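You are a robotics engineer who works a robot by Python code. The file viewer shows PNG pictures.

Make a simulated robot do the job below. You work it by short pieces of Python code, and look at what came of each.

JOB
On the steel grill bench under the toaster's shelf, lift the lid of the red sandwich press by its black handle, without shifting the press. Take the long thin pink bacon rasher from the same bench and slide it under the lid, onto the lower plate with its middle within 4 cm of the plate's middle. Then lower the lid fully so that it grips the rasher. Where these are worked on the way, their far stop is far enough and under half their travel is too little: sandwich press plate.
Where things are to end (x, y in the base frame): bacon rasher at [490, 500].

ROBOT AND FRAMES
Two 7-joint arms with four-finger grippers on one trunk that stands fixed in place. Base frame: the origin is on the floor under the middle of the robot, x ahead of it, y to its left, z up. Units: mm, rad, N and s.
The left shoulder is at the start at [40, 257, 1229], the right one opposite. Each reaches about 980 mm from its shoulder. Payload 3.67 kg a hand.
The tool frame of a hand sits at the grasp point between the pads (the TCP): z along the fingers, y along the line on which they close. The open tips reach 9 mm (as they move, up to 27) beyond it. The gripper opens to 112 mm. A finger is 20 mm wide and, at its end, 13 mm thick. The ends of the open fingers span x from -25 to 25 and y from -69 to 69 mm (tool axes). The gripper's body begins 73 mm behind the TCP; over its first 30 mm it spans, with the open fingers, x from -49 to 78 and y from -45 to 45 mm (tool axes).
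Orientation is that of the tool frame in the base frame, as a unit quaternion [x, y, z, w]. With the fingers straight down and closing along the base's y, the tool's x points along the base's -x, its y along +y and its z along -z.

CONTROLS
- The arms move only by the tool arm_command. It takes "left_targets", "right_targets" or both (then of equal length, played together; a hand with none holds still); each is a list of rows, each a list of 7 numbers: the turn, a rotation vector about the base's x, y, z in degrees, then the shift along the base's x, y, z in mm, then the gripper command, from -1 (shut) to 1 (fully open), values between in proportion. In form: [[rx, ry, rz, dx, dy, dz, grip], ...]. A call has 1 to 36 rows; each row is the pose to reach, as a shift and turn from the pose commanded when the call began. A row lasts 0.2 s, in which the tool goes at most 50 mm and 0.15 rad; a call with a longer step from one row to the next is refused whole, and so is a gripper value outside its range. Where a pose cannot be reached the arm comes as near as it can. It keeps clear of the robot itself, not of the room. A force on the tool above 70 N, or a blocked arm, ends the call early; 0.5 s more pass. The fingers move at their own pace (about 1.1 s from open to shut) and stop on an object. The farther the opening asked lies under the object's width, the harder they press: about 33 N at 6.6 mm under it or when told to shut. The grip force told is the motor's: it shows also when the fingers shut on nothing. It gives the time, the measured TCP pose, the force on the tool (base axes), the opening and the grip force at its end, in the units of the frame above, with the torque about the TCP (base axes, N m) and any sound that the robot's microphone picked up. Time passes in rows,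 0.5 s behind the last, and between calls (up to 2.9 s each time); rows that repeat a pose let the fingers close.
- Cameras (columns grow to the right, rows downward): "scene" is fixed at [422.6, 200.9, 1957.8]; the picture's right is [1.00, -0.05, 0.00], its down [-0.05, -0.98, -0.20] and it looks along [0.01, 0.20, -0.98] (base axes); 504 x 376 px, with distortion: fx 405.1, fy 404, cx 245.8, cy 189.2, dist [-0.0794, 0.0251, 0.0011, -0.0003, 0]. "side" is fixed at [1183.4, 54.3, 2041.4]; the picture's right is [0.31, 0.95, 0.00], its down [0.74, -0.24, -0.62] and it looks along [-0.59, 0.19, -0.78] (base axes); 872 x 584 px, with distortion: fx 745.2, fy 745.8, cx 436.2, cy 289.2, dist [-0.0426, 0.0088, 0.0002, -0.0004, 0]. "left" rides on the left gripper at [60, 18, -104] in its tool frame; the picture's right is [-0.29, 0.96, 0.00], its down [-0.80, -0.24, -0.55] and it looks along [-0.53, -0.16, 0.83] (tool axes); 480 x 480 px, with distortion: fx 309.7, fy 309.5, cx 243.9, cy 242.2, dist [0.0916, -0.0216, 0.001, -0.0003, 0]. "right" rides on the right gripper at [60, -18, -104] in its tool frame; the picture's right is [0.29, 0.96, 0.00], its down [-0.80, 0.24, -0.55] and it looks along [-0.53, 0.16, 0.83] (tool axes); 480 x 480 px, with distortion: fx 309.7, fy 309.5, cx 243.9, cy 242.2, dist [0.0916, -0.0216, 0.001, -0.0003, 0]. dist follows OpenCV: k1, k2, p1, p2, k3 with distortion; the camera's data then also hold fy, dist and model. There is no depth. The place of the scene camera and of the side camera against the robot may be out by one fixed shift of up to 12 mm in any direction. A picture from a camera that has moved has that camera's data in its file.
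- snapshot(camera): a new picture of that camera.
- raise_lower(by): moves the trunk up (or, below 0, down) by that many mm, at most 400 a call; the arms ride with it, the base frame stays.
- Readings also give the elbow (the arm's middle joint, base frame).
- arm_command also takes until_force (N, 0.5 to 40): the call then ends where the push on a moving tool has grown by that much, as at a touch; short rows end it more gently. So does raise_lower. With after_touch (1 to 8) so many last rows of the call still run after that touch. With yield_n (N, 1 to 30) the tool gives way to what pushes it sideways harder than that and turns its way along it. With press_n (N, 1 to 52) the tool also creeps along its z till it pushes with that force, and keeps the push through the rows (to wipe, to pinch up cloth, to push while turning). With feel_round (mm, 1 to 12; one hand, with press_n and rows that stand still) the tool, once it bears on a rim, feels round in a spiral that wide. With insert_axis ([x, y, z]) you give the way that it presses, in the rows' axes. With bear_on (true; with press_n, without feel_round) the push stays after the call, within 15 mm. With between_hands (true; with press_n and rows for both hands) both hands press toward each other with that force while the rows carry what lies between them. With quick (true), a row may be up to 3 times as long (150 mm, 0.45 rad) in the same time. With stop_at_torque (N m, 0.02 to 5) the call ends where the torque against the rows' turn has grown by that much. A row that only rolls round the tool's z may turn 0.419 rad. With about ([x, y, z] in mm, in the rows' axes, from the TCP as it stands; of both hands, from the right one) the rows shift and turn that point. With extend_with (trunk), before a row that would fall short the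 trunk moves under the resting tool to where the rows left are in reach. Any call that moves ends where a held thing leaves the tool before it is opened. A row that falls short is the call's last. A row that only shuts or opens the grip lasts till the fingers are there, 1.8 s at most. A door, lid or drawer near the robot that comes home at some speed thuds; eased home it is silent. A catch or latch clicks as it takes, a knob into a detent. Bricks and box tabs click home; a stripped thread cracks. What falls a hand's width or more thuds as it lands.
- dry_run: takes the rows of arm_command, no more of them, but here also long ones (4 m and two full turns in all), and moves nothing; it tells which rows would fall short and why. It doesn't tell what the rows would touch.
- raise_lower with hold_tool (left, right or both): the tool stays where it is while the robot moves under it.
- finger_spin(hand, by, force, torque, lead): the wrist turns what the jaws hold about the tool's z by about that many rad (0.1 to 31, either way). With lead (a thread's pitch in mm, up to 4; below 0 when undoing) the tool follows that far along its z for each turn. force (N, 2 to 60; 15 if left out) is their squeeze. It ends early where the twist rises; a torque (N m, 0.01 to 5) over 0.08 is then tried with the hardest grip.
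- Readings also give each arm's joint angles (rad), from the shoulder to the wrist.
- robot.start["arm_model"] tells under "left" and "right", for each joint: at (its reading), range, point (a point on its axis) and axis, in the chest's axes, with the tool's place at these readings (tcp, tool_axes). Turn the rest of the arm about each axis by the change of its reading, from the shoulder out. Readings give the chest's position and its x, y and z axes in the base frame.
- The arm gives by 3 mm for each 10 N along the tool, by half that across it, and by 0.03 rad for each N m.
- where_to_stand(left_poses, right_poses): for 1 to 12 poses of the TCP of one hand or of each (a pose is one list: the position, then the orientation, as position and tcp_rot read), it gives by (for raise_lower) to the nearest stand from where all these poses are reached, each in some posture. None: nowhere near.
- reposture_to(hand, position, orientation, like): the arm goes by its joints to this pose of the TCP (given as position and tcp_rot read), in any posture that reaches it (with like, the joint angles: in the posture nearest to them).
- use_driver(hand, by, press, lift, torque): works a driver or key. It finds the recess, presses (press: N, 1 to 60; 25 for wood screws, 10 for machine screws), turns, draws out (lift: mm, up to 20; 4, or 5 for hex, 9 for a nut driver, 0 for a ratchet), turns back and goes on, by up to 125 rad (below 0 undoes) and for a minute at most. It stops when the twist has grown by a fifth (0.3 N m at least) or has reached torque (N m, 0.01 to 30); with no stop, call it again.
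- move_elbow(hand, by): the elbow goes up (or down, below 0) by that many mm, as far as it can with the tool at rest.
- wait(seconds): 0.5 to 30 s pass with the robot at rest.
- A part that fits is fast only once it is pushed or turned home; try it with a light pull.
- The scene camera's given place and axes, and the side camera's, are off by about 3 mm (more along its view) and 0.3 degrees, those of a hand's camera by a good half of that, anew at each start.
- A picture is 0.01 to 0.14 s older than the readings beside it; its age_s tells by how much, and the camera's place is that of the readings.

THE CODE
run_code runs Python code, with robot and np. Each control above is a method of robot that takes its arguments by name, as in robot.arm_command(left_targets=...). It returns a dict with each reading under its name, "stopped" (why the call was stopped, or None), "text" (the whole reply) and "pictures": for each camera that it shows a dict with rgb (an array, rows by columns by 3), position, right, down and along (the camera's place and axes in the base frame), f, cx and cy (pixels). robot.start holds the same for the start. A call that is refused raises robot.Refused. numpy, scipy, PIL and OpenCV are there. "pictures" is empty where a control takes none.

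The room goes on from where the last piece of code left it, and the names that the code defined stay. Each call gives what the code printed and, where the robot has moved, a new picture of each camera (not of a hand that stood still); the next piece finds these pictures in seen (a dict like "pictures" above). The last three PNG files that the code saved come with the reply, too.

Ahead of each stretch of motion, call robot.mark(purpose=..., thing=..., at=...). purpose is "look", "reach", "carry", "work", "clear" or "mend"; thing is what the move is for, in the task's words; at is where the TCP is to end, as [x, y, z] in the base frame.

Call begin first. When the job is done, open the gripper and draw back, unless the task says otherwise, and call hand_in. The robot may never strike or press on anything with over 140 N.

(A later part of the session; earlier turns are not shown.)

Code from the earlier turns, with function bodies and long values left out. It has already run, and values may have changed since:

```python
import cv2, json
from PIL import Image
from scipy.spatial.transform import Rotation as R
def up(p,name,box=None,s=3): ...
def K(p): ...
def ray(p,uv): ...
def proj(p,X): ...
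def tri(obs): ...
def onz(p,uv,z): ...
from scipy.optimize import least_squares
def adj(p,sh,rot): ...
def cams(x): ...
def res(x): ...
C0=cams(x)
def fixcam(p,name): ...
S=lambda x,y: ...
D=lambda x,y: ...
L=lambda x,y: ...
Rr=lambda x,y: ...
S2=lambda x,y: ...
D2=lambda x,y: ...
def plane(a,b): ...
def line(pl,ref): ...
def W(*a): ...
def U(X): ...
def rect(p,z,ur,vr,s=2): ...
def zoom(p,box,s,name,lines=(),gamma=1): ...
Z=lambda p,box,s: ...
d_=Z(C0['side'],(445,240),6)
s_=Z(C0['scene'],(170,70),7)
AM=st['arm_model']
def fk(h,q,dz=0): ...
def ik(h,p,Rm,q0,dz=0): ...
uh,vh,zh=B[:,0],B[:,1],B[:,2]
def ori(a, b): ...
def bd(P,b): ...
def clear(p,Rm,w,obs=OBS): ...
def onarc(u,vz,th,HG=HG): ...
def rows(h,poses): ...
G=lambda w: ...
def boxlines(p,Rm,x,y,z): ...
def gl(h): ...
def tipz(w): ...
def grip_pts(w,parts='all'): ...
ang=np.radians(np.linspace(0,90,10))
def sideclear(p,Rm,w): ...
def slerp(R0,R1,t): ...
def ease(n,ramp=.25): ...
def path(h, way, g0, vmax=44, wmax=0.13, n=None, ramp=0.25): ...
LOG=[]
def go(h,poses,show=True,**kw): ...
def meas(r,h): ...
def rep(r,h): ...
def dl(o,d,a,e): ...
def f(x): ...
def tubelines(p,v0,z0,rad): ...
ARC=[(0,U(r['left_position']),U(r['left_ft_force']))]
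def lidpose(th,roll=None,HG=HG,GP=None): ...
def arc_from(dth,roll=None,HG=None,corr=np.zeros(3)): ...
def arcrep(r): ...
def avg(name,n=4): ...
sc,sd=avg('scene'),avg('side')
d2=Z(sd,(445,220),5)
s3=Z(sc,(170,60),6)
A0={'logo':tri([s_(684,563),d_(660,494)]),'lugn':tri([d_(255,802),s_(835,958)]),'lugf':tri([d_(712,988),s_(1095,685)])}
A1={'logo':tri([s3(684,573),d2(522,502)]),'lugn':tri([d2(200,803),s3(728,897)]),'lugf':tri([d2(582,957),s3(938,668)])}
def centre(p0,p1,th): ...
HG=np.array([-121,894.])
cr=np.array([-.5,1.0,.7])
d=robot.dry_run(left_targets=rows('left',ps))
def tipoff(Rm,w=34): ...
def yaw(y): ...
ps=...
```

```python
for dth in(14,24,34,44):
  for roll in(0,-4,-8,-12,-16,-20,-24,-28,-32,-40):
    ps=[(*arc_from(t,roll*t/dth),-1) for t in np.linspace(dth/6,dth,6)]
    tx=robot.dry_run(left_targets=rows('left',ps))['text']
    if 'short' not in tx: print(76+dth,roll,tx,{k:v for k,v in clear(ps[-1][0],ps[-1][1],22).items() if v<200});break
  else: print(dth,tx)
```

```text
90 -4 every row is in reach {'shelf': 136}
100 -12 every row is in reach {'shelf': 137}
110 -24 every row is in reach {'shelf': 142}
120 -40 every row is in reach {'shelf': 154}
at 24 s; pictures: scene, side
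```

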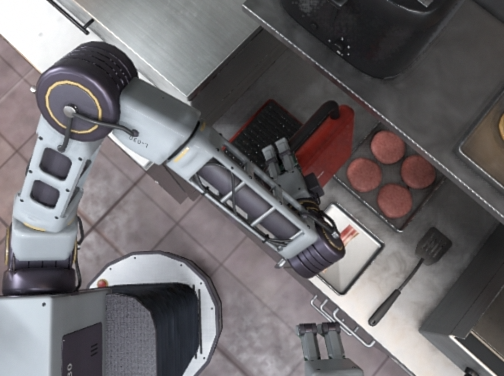

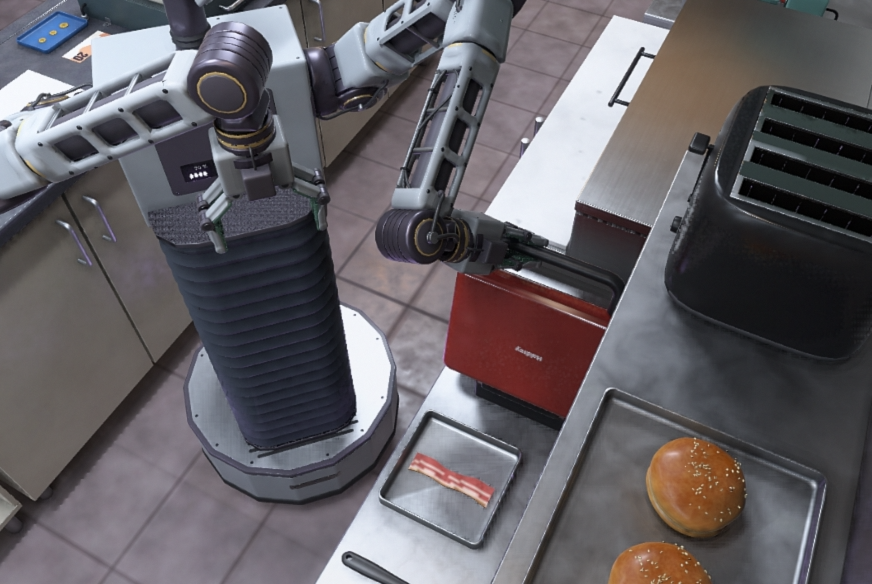

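```python
cr=np.array([.7,-.2,-.8])
ps=[(*arc_from(t,-0.8*t,corr=cr*min(1,t/6)),G(19)) for t in np.linspace(3,36,12)]
d=robot.dry_run(left_targets=rows('left',ps));print(d['text'])
if 'short' not in d['text']:
    robot.mark(purpose='work',thing='lid of the sandwich press',at=list(ps[8][0]))
    r=go('left',ps,until_force=6)
    arcrep(r)
    m=meas(r,'left');print(np.degrees(U(R.from_matrix(m[1]@meas(LOG[2],'left')[1].T).as_rotvec())))
```

```text
every row is in reach
err [-1.34 -1.27 -0.71] [ 0.73 -0.44 -0.19]
stopped None t 31.6 uvz [ 639.08 -242.82 1163.8 ] F [-2.69  0.28 -0.4 ] T [ 0.13  0.16 -0.1 ] w 21.7 11.0 q [-1.009, 2.555, 1.098, 1.571, 1.52, -1.848, 1.497] elbow [ 520.   83. 1382.] chest [5.1, 0.5, 1228.3]
["left joints allow a turn about the tool's z of: [4.363, -1.396]"]
297.5 2.5 Fu 1.8 Fr -3.8 Ft 3.1
296.8 20.0 Fu 3.7 Fr 1.3 Ft -3.8
298.2 35.8 Fu -1.4 Fr 3.4 Ft -3.0
297.0 78.0 Fu 1.8 Fr -2.1 Ft 0.7
296.0 114.3 Fu -2.7 Fr -0.5 Ft -0.1
[47.94  0.43 -0.11]
at 32 s; pictures: scene, left, side
```

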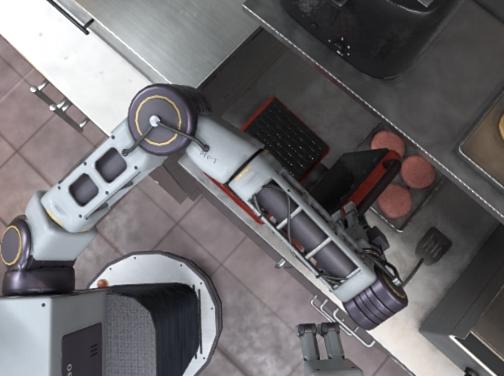

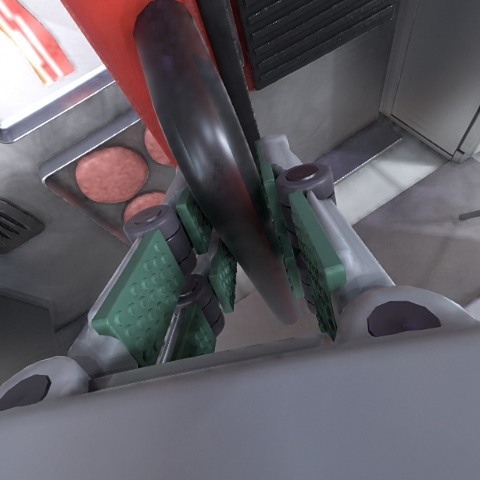

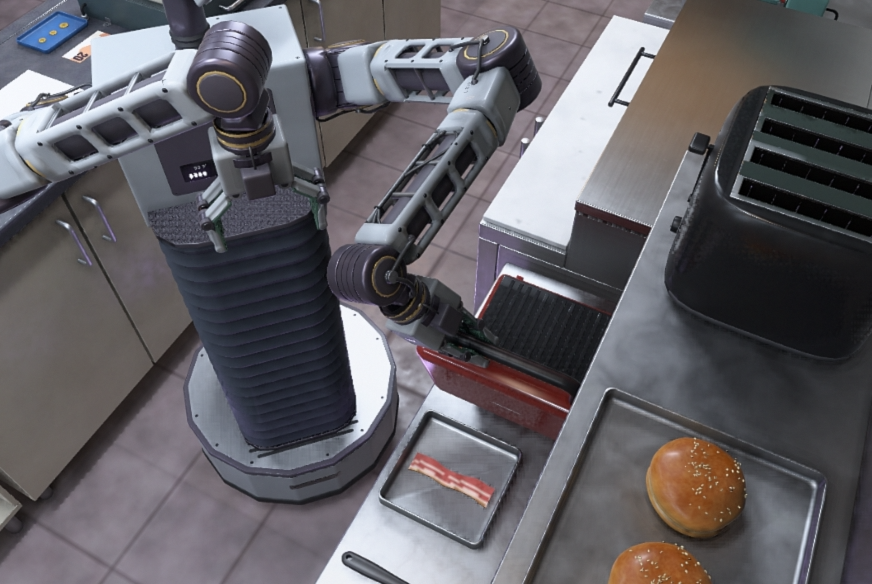

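```python
w_=robot.wait(seconds=1.0);rep(w_,'left');arcrep(w_)
sc,sd=avg('scene'),avg('side')
zoom(sd,(400,250,620,560),4,'a.png',gamma=.6)
zoom(sc,(190,80,430,300),5,'b.png',gamma=.6)
L3=avg('left');zoom(L3,(0,0,420,260),3,'c.png',gamma=.8)
```

```text
stopped None t 32.6 uvz [ 639.15 -242.75 1163.9 ] F [-2.47  1.34 -0.5 ] T [ 0.19  0.13 -0.07] w 21.7 10.3 q [-1.009, 2.555, 1.098, 1.573, 1.52, -1.848, 1.497] elbow [ 520.   83. 1382.] chest [5.0, 0.5, 1228.3]
297.5 2.5 Fu 1.8 Fr -3.8 Ft 3.1
296.8 20.0 Fu 3.7 Fr 1.3 Ft -3.8
298.2 35.8 Fu -1.4 Fr 3.4 Ft -3.0
297.0 78.0 Fu 1.8 Fr -2.1 Ft 0.7
296.0 114.3 Fu -2.7 Fr -0.5 Ft -0.1
296.1 114.3 Fu -2.5 Fr -1.0 Ft -1.0
at 33 s; pictures: scene, side, a.png, b.png, c.png
```

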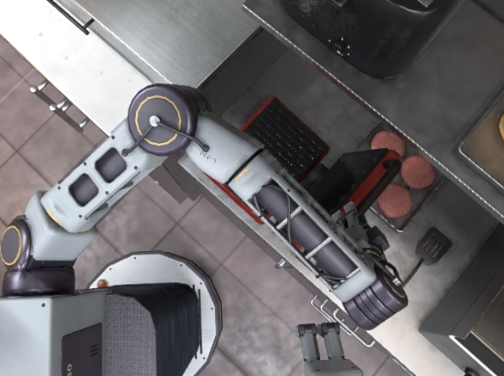

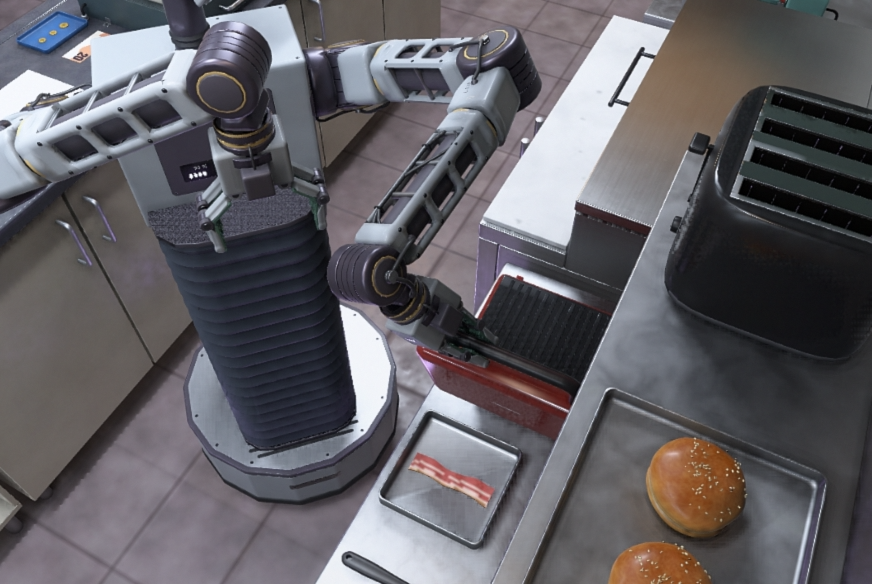

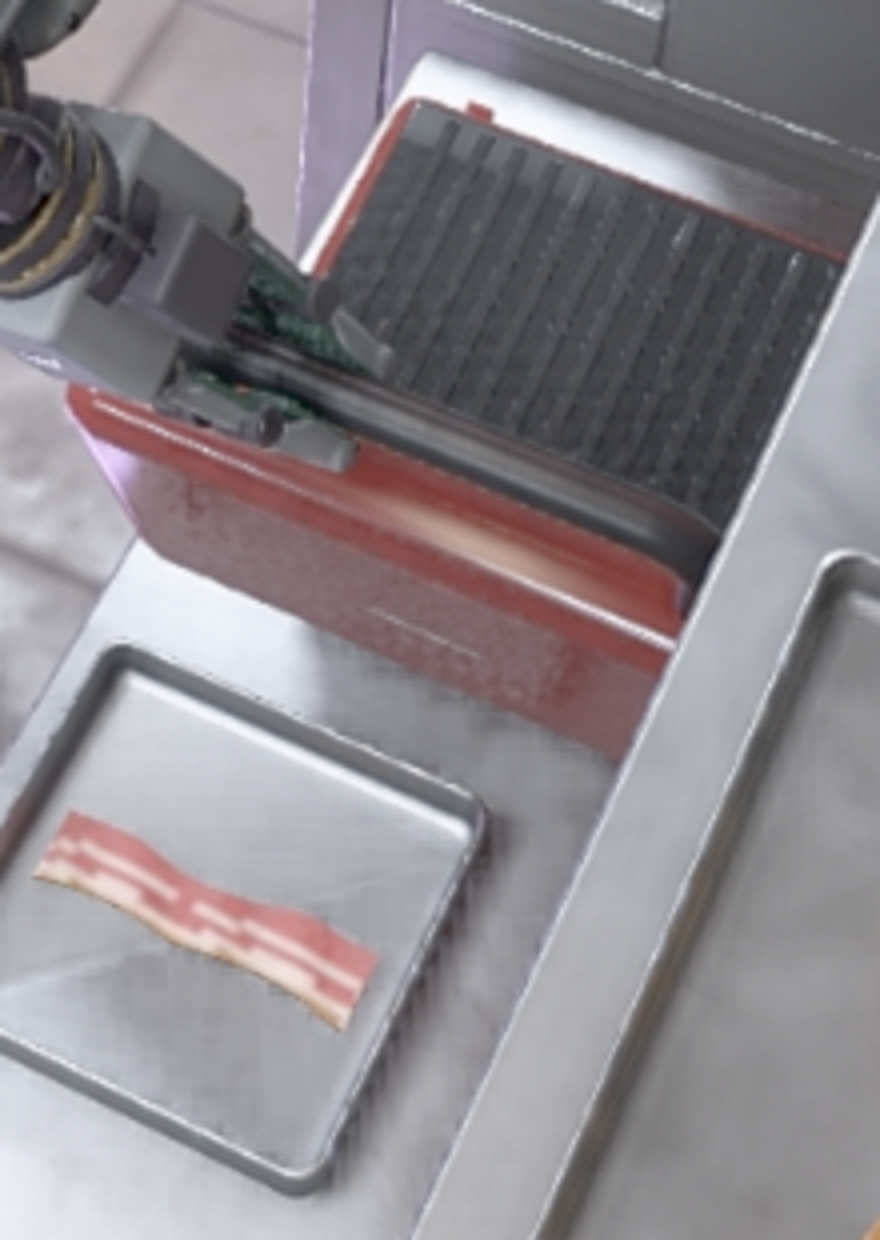

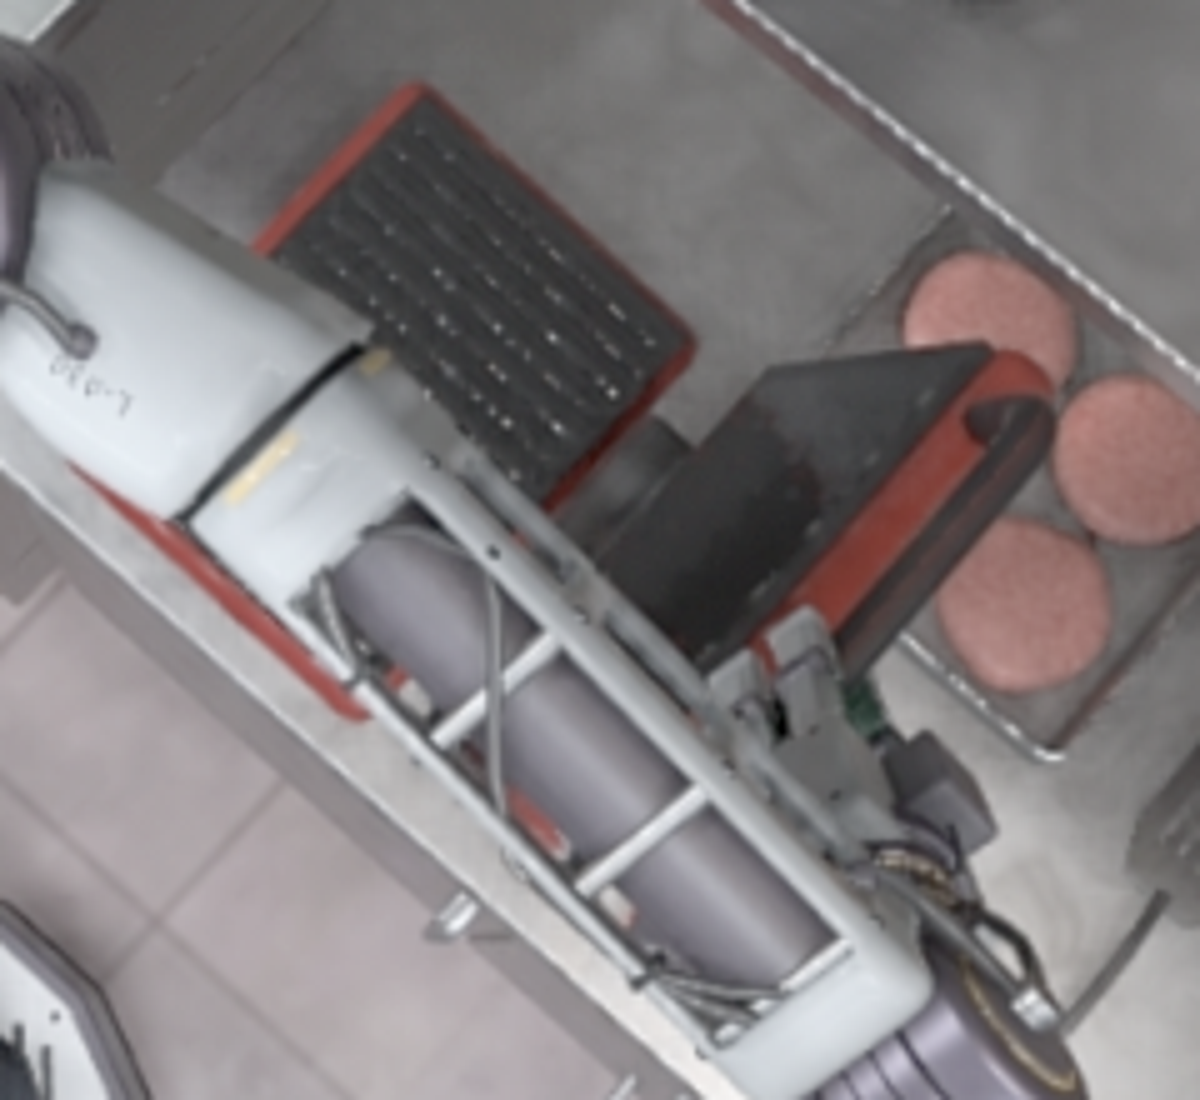

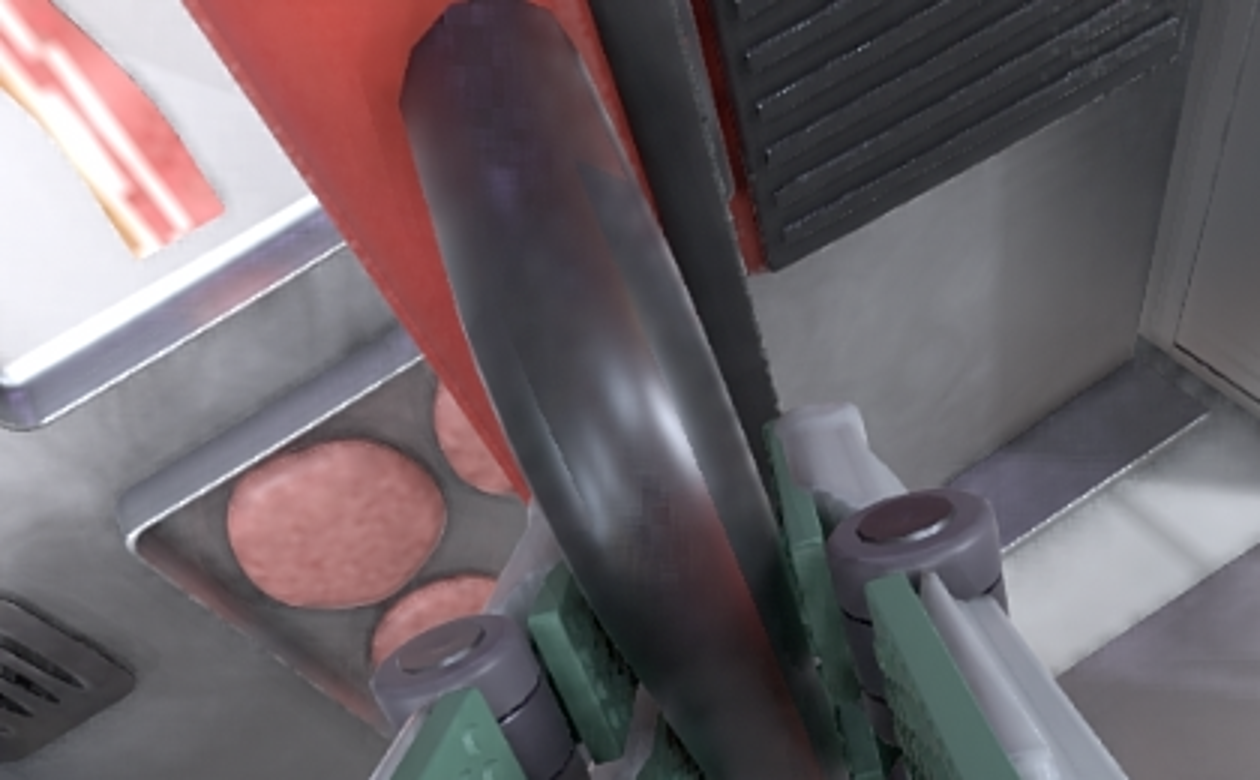

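```python
def lid_dist(P,th):
    # P in uvz -> distance to lid shell and handle at opening th
    c,s=np.cos(np.radians(th)),np.sin(np.radians(th));d=P[:,1:]-HG
    Q=np.stack([P[:,0],HG[0]+c*d[:,0]+s*d[:,1],HG[1]-s*d[:,0]+c*d[:,1]],1)
    b=np.array([(553,848),(-98,118),(878,938)],float);b[:,0]+=10;b[:,1]-=10
    dd=np.maximum(b[:,0]-Q,Q-b[:,1]);d1=np.linalg.norm(np.maximum(dd,0),axis=1)+np.minimum(dd.max(1),0)-10
    d2=np.linalg.norm(Q[:,None]-HND[None],axis=2).min(1)-11
    return np.minimum(d1,d2)
HND=np.array([[596,v,906] for v in np.linspace(117,156,6)]+[[618-22*np.cos(t),156+22*np.sin(t),906] for t in ang[::2]]+[[u,177.5,906] for u in np.linspace(618,800,24)])
def grip_pts2(w):
    g=grip_pts(w);return g[g[:,2]>-166]
def armclear(q,dz,th,w=50):
    p,Rm,J=fk('left',q,dz);J=U(J)
    fa=J[5]+np.linspace(0,1,25)[:,None]*(J[4]-J[5])/np.linalg.norm(J[4]-J[5])*400
    cf=(lid_dist(fa,th)-np.linspace(42,52,25)).min()
    cw=lid_dist(J[5:6],th).min()-55
    cg=lid_dist(U(grip_pts2(w)@Rm.T+p),th).min()
    return round(cf),round(cw),round(cg)
rng=np.random.default_rng(0)
def ik_free(h,p,Rm,q0,dz):
    rg=np.array(AM[h]['range'])
    def f(q):
        a,b,_=fk(h,q,dz)
        return np.concatenate([(a-p)/100,3*R.from_matrix(b@Rm.T).as_rotvec(),.005*(q-q0)])
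    s=least_squares(f,q0,bounds=(rg[:,0]+.02,rg[:,1]-.02),max_nfev=40);r=f(s.x)
    return s.x,np.linalg.norm(r[:6])
rg=np.array(AM['left']['range'])
for dz in(0,150):
  for a,ut in[(0,640),(0,605),(15,605),(30,600)]:
    sols=[]
    for i in range(40):
        q0=rg[:,0]+.05+(np.ptp(rg,axis=1)-.1)*rng.random(7)
        q,e=ik_free('left',W(ut,-300,848),ori(a,0),q0,dz)
        if e<.01:sols.append(q)
    for br in(1,2):
        ss=[q for q in sols if (q[1]>1.57)==(br==1)]
        for th in(86,112):
            if ss:
                q=max(ss,key=lambda q:min(armclear(q,dz,th)))
                print(dz,a,ut,'br',br,'th',th,armclear(q,dz,th),q,U(fk('left',q,dz)[2][3]).round())
```

```text
0 0 640 br 2 th 86 (45, 92, 95) [ 0.73 -0.38  0.47  1.26  2.54  1.81 -2.66] [ 299. -101. 1000.]
0 0 640 br 2 th 112 (-20, 1, 33) [ 0.73 -0.38  0.47  1.26  2.54  1.81 -2.66] [ 299. -101. 1000.]
0 0 605 br 2 th 86 (56, 92, 95) [ 0.63 -0.38  0.34  1.38 -0.53 -1.87  0.54] [279. -86. 978.]
0 0 605 br 2 th 112 (-9, 1, 33) [ 0.63 -0.38  0.34  1.38 -0.53 -1.87  0.54] [279. -86. 978.]
0 15 605 br 2 th 86 (79, 92, 95) [ 0.47 -0.38  0.17  1.52 -0.6  -1.71  0.6 ] [247. -60. 949.]
0 15 605 br 2 th 112 (16, 6, 30) [ 0.47 -0.38  0.17  1.52 -0.6  -1.71  0.6 ] [247. -60. 949.]
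0 30 600 br 2 th 86 (110, 106, 95) [ 0.32 -0.38  0.03  1.62 -0.74 -1.53  0.68] [213. -32. 928.]
0 30 600 br 2 th 112 (55, 42, 32) [ 0.32 -0.38  0.03  1.62 -0.74 -1.53  0.68] [213. -32. 928.]
150 0 640 br 2 th 86 (74, 92, 95) [ 1.49 -0.38  2.42  0.96 -2.11 -0.83  0.39] [ 366. -159. 1326.]
150 0 640 br 2 th 112 (-11, 1, 33) [ 1.49 -0.38  2.42  0.96 -2.11 -0.83  0.39] [ 366. -159. 1326.]
150 0 605 br 2 th 86 (23, 92, 95) [ 0.51 -0.09  0.02  1.09 -0.09 -1.6   0.81] [ 330.   -9. 1088.]
150 0 605 br 2 th 112 (-35, 1, 33) [ 0.51 -0.09  0.02  1.09 -0.09 -1.6   0.81] [ 330.   -9. 1088.]
150 15 605 br 2 th 86 (80, 92, 95) [ 0.42 -0.38  0.29  1.25 -0.62 -1.37  0.67] [ 238.  -47. 1089.]
150 15 605 br 2 th 112 (13, 6, 30) [ 0.42 -0.38  0.29  1.25 -0.62 -1.37  0.67] [ 238.  -47. 1089.]
150 30 600 br 2 th 86 (104, 106, 95) [ 0.26 -0.26  0.    1.33 -0.66 -1.26  0.9 ] [ 230.    5. 1058.]
150 30 600 br 2 th 112 (55, 42, 32) [ 0.26 -0.26  0.    1.33 -0.66 -1.26  0.9 ] [ 230.    5. 1058.]
at 33 s; pictures: none, as the robot has not moved
```

```python
import re
PC=U([490,500,0])[:2];print(PC)
def rclear(p,Rm,w=45,th=112):
    P=U(grip_pts2(w)@Rm.T+p);wr=U(p-Rm[:,2]*221)
    return round(lid_dist(P,th).min()),round(lid_dist(wr[None],th).min()-55)
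for al in(35,40,45,50):
  for yw in(25,35,45):
    for offc in(40,55):
        Rm=ori(al,0);Rp=yaw(yw)@Rm
        c=PC-offc*np.array([np.cos(np.radians(yw)),np.sin(np.radians(yw))])
        def tcp(c,z,Rx): return W(*c,z)-tipoff(Rx)
        ps=[(W(380,-340,1150),ori(15,0),0),(W(480,-300,980),Rm,0),(tcp((646-offc,-300),818,Rm),Rm,0),(W(420,-270,960),Rm,-1),(W(420,-100,960),Rp,-1),(W(520,-40,950),Rp,-1),(tcp(c,900,Rp),Rp,-1),(tcp(c,870,Rp),Rp,-1)]
        tx=robot.dry_run(right_targets=rows('right',ps))['text']
        print(al,yw,offc,rclear(*ps[-1][:2]),tx[:135].replace('right hand would fall short: ','').replace('(1 is at the shoulder)',''))
```

```text
[700.04   7.07]
35 25 40 (27, 57) row 7, 8 (row 7: joint 2 at its end ; short by 46.0 mm and 0.0 rad; no clear posture
35 25 55 (21, 53) row 7, 8 (row 7: joint 2 at its end ; short by 31.0 mm and 0.0 rad; no clear posture
35 35 40 (7, 34) row 7, 8 (row 7: joint 7 at its end ; short by 66.0 mm and 0.0 rad; no clear posture
35 35 55 (-1, 27) row 7, 8 (row 7: joint 2, 7 at its end ; short by 49.0 mm and 0.017 rad; no clear po
35 45 40 (-11, 14) row 6, 7, 8 (row 6: joint 7 at its end ; short by 27.0 mm and 0.0 rad; no clear post
35 45 55 (-21, 4) row 6, 7, 8 (row 6: joint 7 at its end ; short by 27.0 mm and 0.0 rad; no clear post
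40 25 40 (22, 48) row 7, 8 (row 7: joint 2 at its end ; short by 27.0 mm and 0.0 rad; no clear posture
40 25 55 (19, 47) row 7, 8 (row 7: the arm would meet the robot's body; short by 12.0 mm and 0.0 rad; no clear posture reach
40 35 40 (-1, 21) row 7, 8 (row 7: joint 7 at its end ; short by 48.0 mm and 0.017 rad; no clear postu
40 35 55 (-9, 15) row 7, 8 (row 7: joint 7 at its end ; short by 39.0 mm and 0.0 rad; no clear posture
40 45 40 (-20, -2) row 6, 7, 8 (row 6: joint 7 at its end ; short by 7.0 mm and 0.0 rad; no clear postu
40 45 55 (-30, -12) row 6, 7, 8 (row 6: joint 7 at its end ; short by 7.0 mm and 0.0 rad; no clear postu
45 25 40 (19, 42) row 7, 8 (row 7: joint 2 at its end ; short by 11.0 mm and 0.0 rad; no clear posture
45 25 55 (20, 43) every row is in reach
45 35 40 (-9, 10) row 7, 8 (row 7: joint 7 at its end ; short by 36.0 mm and 0.0 rad; no clear posture
45 35 55 (-7, 8) row 7, 8 (row 7: joint 7 at its end ; short by 26.0 mm and 0.0 rad; the last pose is
45 45 40 (-27, -18) row 7, 8 (row 7: joint 7 at its end ; short by 146.0 mm and 0.0 rad; no clear postur
45 45 55 (-29, -26) row 7, 8 (row 7: joint 7 at its end ; short by 134.0 mm and 0.0 rad; the last pose i
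50 25 40 (19, 39) row 8 (row 8: the arm would meet the robot's body; short by 13.0 mm and 0.0 rad; the last pose is in reach
50 25 55 (20, 42) every row is in reach
50 35 40 (-9, 3) row 7, 8 (row 7: joint 7 at its end ; short by 23.0 mm and 0.0 rad; the last pose is
50 35 55 (-9, 5) row 7, 8 (row 7: joint 7 at its end ; short by 11.0 mm and 0.0 rad; another posture 
50 45 40 (-30, -31) row 7, 8 (row 7: the arm would meet the robot's body; short by 94.0 mm and 0.0 rad; the last pose is in re
50 45 55 (-28, -33) row 7, 8 (row 7: the arm would meet the robot's body; short by 80.0 mm and 0.0 rad; another posture of the
at 33 s; pictures: scene, side
```

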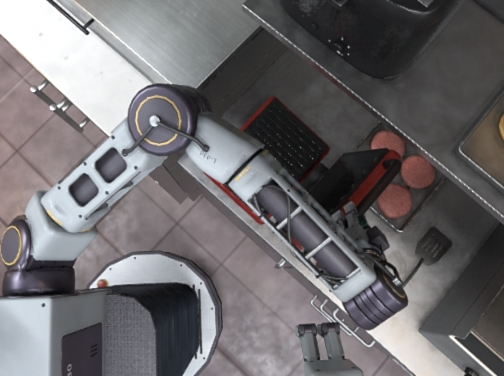

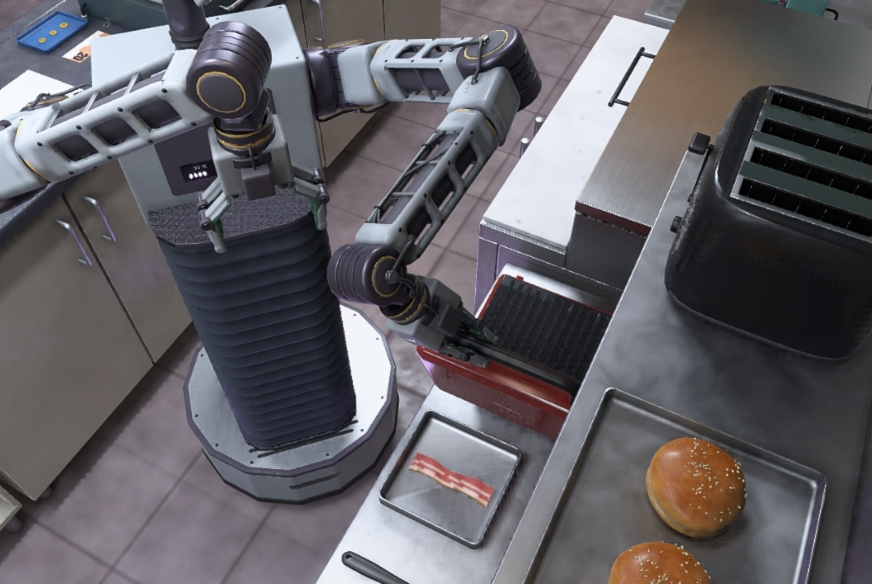

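```python
def tcp(c,z,Rx): return W(*c,z)-tipoff(Rx)
def reach(al,yw,offc,ex):
    Rm=ori(al,0);Rp=yaw(yw)@Rm
    c=PC+ex-offc*np.array([np.cos(np.radians(yw)),np.sin(np.radians(yw))])
    ps=[(W(390,-340,1180),ori(18,0),0),(W(480,-300,980),Rm,0),(tcp((646-offc,-300),818,Rm),Rm,0),(W(520,-300,920),Rm,-1),(W(420,-250,950),Rm,-1),(W(410,-100,950),yaw(yw*.6)@Rm,-1),(W(520,-35,950),Rp,-1),(tcp(c,900,Rp),Rp,-1),(tcp(c,870,Rp),Rp,-1)]
    tx=robot.dry_run(right_targets=rows('right',ps))['text']
    m=re.search(r'row ([\d, ]+) \(row \d+: (.*?); short by ([\d.]+)',tx)
    return rclear(*ps[-1][:2]),(m.group(1),m.group(2)[:14],m.group(3)) if m else 'ok'
for al in(44,48,52,56):
  for yw in(10,18,24,29):
    print(al,yw,reach(al,yw,45,np.array([0,0])),reach(al,yw,45,np.array([15,15]))[1])
```

```text
44 10 ((64, 92), ('8, 9', 'joint 2 at its', '29.0')) ('8, 9', 'the arm would ', '52.0')
44 18 ((41, 66), ('8, 9', 'the arm would ', '16.0')) ('8, 9', 'joint 2 at its', '37.0')
44 24 ((23, 46), ('8, 9', 'joint 2 at its', '10.0')) ('8, 9', 'the arm would ', '30.0')
44 29 ((7, 30), ('8, 9', 'joint 2 at its', '7.0')) ('8, 9', 'joint 2 at its', '28.0')
48 10 ((62, 91), ('8, 9', 'the arm would ', '19.0')) ('8, 9', 'joint 2 at its', '39.0')
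48 18 ((41, 64), ('8, 9', 'the arm would ', '4.0')) ('8, 9', 'joint 2 at its', '26.0')
48 24 ((23, 44), ('9', 'the arm would ', '10.0')) ('8, 9', 'joint 2 at its', '19.0')
48 29 ((7, 26), 'ok') ('8, 9', 'joint 2 at its', '15.0')
52 10 ((60, 92), ('8, 9', 'the arm would ', '8.0')) ('8, 9', 'the arm would ', '31.0')
52 18 ((41, 64), 'ok') ('8, 9', 'the arm would ', '16.0')
52 24 ((23, 43), 'ok') ('8, 9', 'joint 2 at its', '10.0')
52 29 ((8, 25), 'ok') ('8, 9', 'the arm would ', '6.0')
56 10 ((58, 93), ('6, 9', 'joint 5 at its', '125.0')) ('6, 8, 9', 'joint 5 at its', '125.0')
56 18 ((38, 65), ('6', 'joint 5 at its', '100.0')) ('6, 8, 9', 'joint 5 at its', '100.0')
56 24 ((23, 43), 'ok') ('9', 'the arm would ', '24.0')
56 29 ((7, 25), 'ok') ('9', 'the arm would ', '18.0')
at 33 s; pictures: scene, side
```

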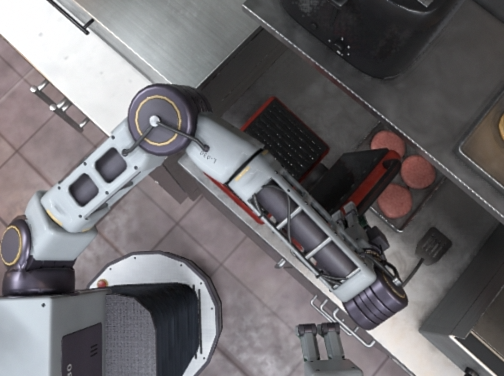

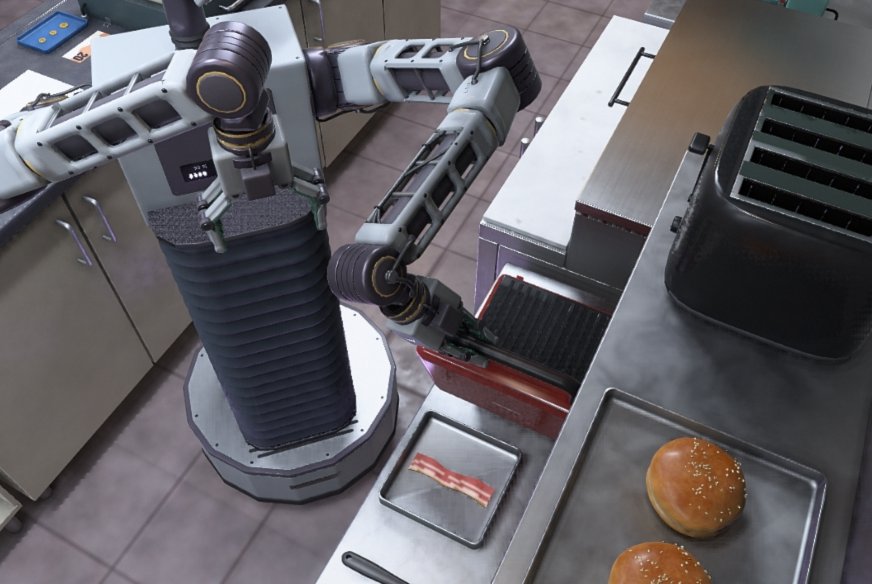

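```python
ims=[]
for k in('scene','side','left','right'):
    im=rect(C0[k],821,(545,745),(-350,-250),3)
    for u in range(560,745,20):
        y=int((745-u)*3);cv2.line(im,(0,y),(12,y),(0,255,0),1);cv2.putText(im,str(u),(14,y+4),0,.4,(0,120,0),1)
    for v in range(-340,-250,20):
        x=int((-250-v)*3);cv2.line(im,(x,0),(x,12),(0,255,0),1);cv2.putText(im,str(v),(x-15,24),0,.35,(0,120,0),1)
    ims.append(im)
Image.fromarray(np.concatenate(ims,1)).save('a.png')
AL=48;RB=ori(AL,0)
pre=tcp((596-22,-299),818+42,RB)
ps=path('right',[(W(395,-322,1170),ori(16,0),G(85)),(W(490,-303,970),ori(42,0),G(60)),(pre,RB,G(54))],1)
print(len(ps),[min(clear(p,Rm,(g+1)*56).values()) for p,Rm,g in ps],[rclear(p,Rm) for p,Rm,g in ps][-6:])
print(robot.dry_run(right_targets=rows('right',ps))['text'])
```

```text
20 [369, 368, 369, 370, 374, 378, 383, 386, 369, 338, 302, 260, 216, 173, 133, 100, 76, 61, 51, 46] [(74, 172), (66, 153), (64, 135), (64, 122), (61, 113), (60, 108)]
every row is in reach
at 33 s; pictures: scene, side, a.png
```

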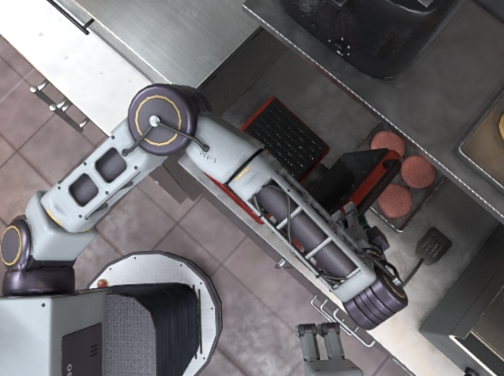

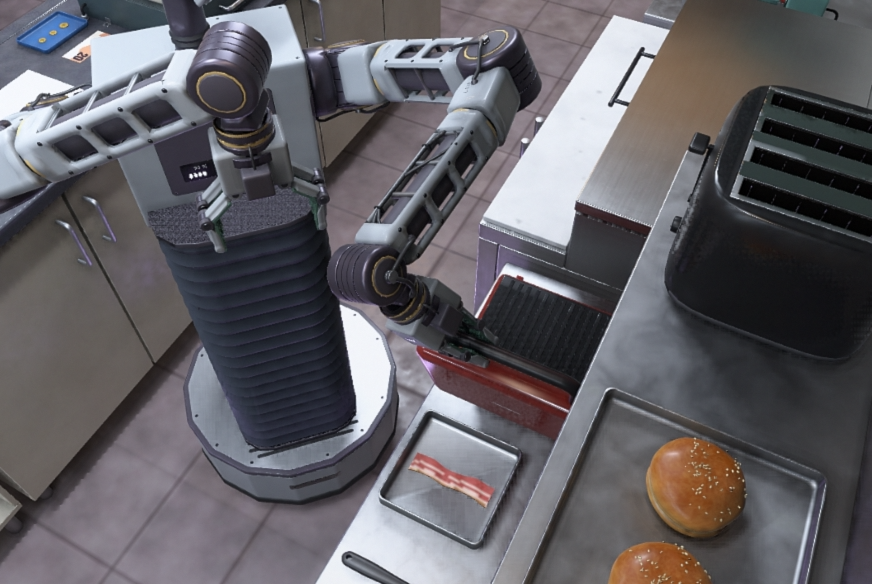

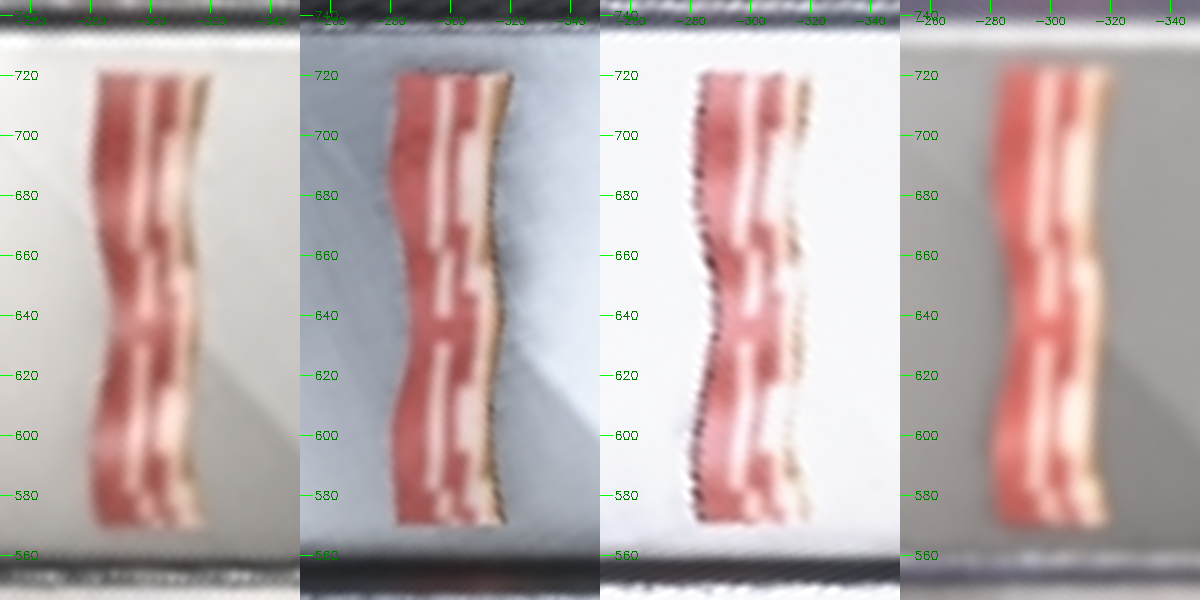

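```python
pre=tcp((596-20,-298),818+38,RB)
ps=path('right',[(W(395,-322,1170),ori(16,0),G(85)),(W(490,-303,970),ori(42,0),G(60)),(pre,RB,G(54))],1,vmax=46)
robot.mark(purpose='reach',thing='bacon rasher',at=list(tcp((596,-298),818,RB)))
r=go('right',ps);rep(r,'left')
```

```text
err [-4.46 -1.04  0.44] [0.   0.09 0.16]
stopped None t 37.9 uvz [ 568.3  -299.04  893.  ] F [-0.07 -0.49 -0.5 ] T [-0.01  0.03 -0.01] w 53.9 0.1 q [1.433, 0.195, -1.84, 1.529, -2.436, 0.66, -2.107] elbow [  68. -478. 1167.] chest [4.8, 2.1, 1222.9]
["right joints allow a turn about the tool's z of: [6.109, -2.094]"]
stopped None t 37.9 uvz [ 639.22 -242.82 1163.9 ] F [-4.17  1.2  -2.  ] T [ 0.01  0.16 -0.21] w 21.7 10.4 q [-1.002, 2.553, 1.101, 1.569, 1.525, -1.85, 1.496] elbow [ 523.   86. 1375.] chest [4.8, 2.1, 1222.9]
["right joints allow a turn about the tool's z of: [6.109, -2.094]"]
at 38 s; pictures: scene, right, side
```

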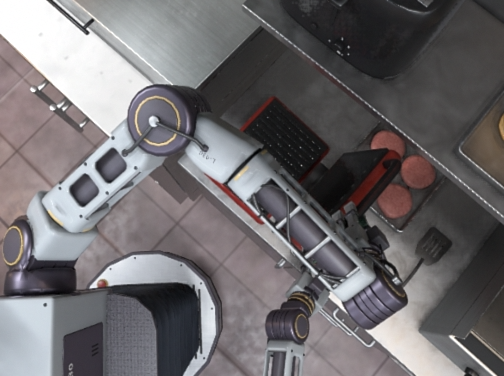

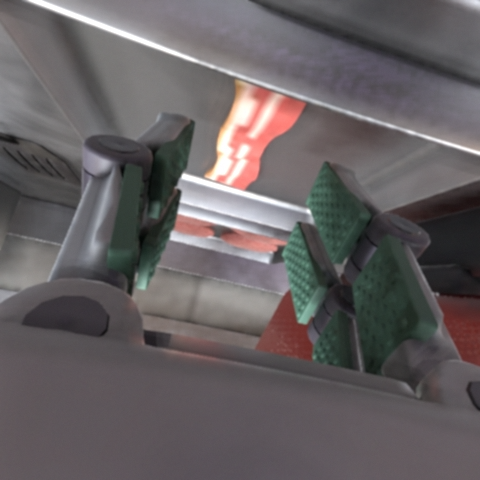

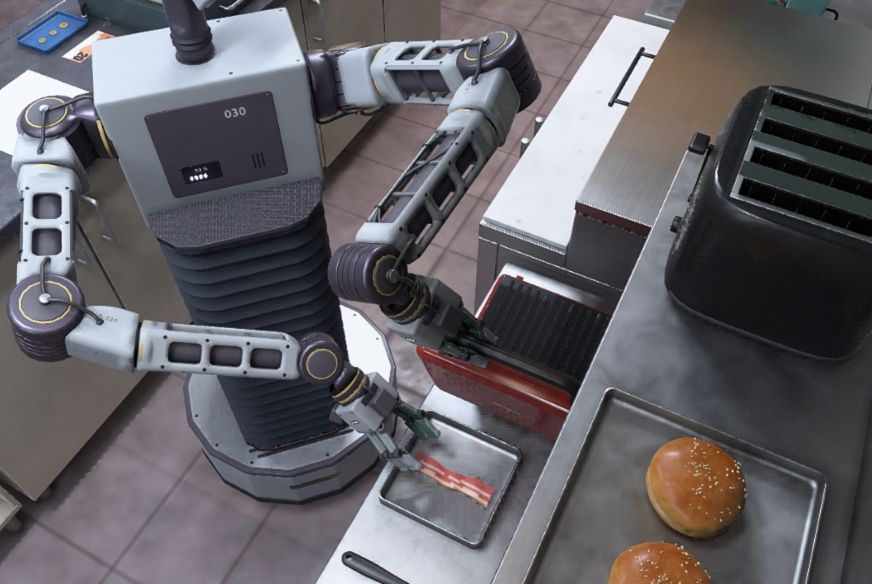

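```python
R1=avg('right',6);sd=avg('side')
m=meas(r,'right');print(U(R1['position']))
ls=[[[571,-281,821],[721,-281,821]],[[571,-316,821],[721,-316,821]],[[596,-270,821],[596,-326,821]],[[721,-281,821],[721,-320,821]]]
for sg in(1,-1):
    for xr in((5,25),): ls+=boxlines(m[0],m[1],xr,(sg*27,sg*27.01),(tipz(54)-43,tipz(54)))
zoom(R1,(130,50,390,270),5,'a.png',ls)
zoom(R1,(130,50,390,270),5,'b.png')
zoom(sd,(360,380,530,550),6,'c.png')
```

```text
[ 452.48 -316.85  918.8 ]
at 38 s; pictures: a.png, b.png, c.png
```

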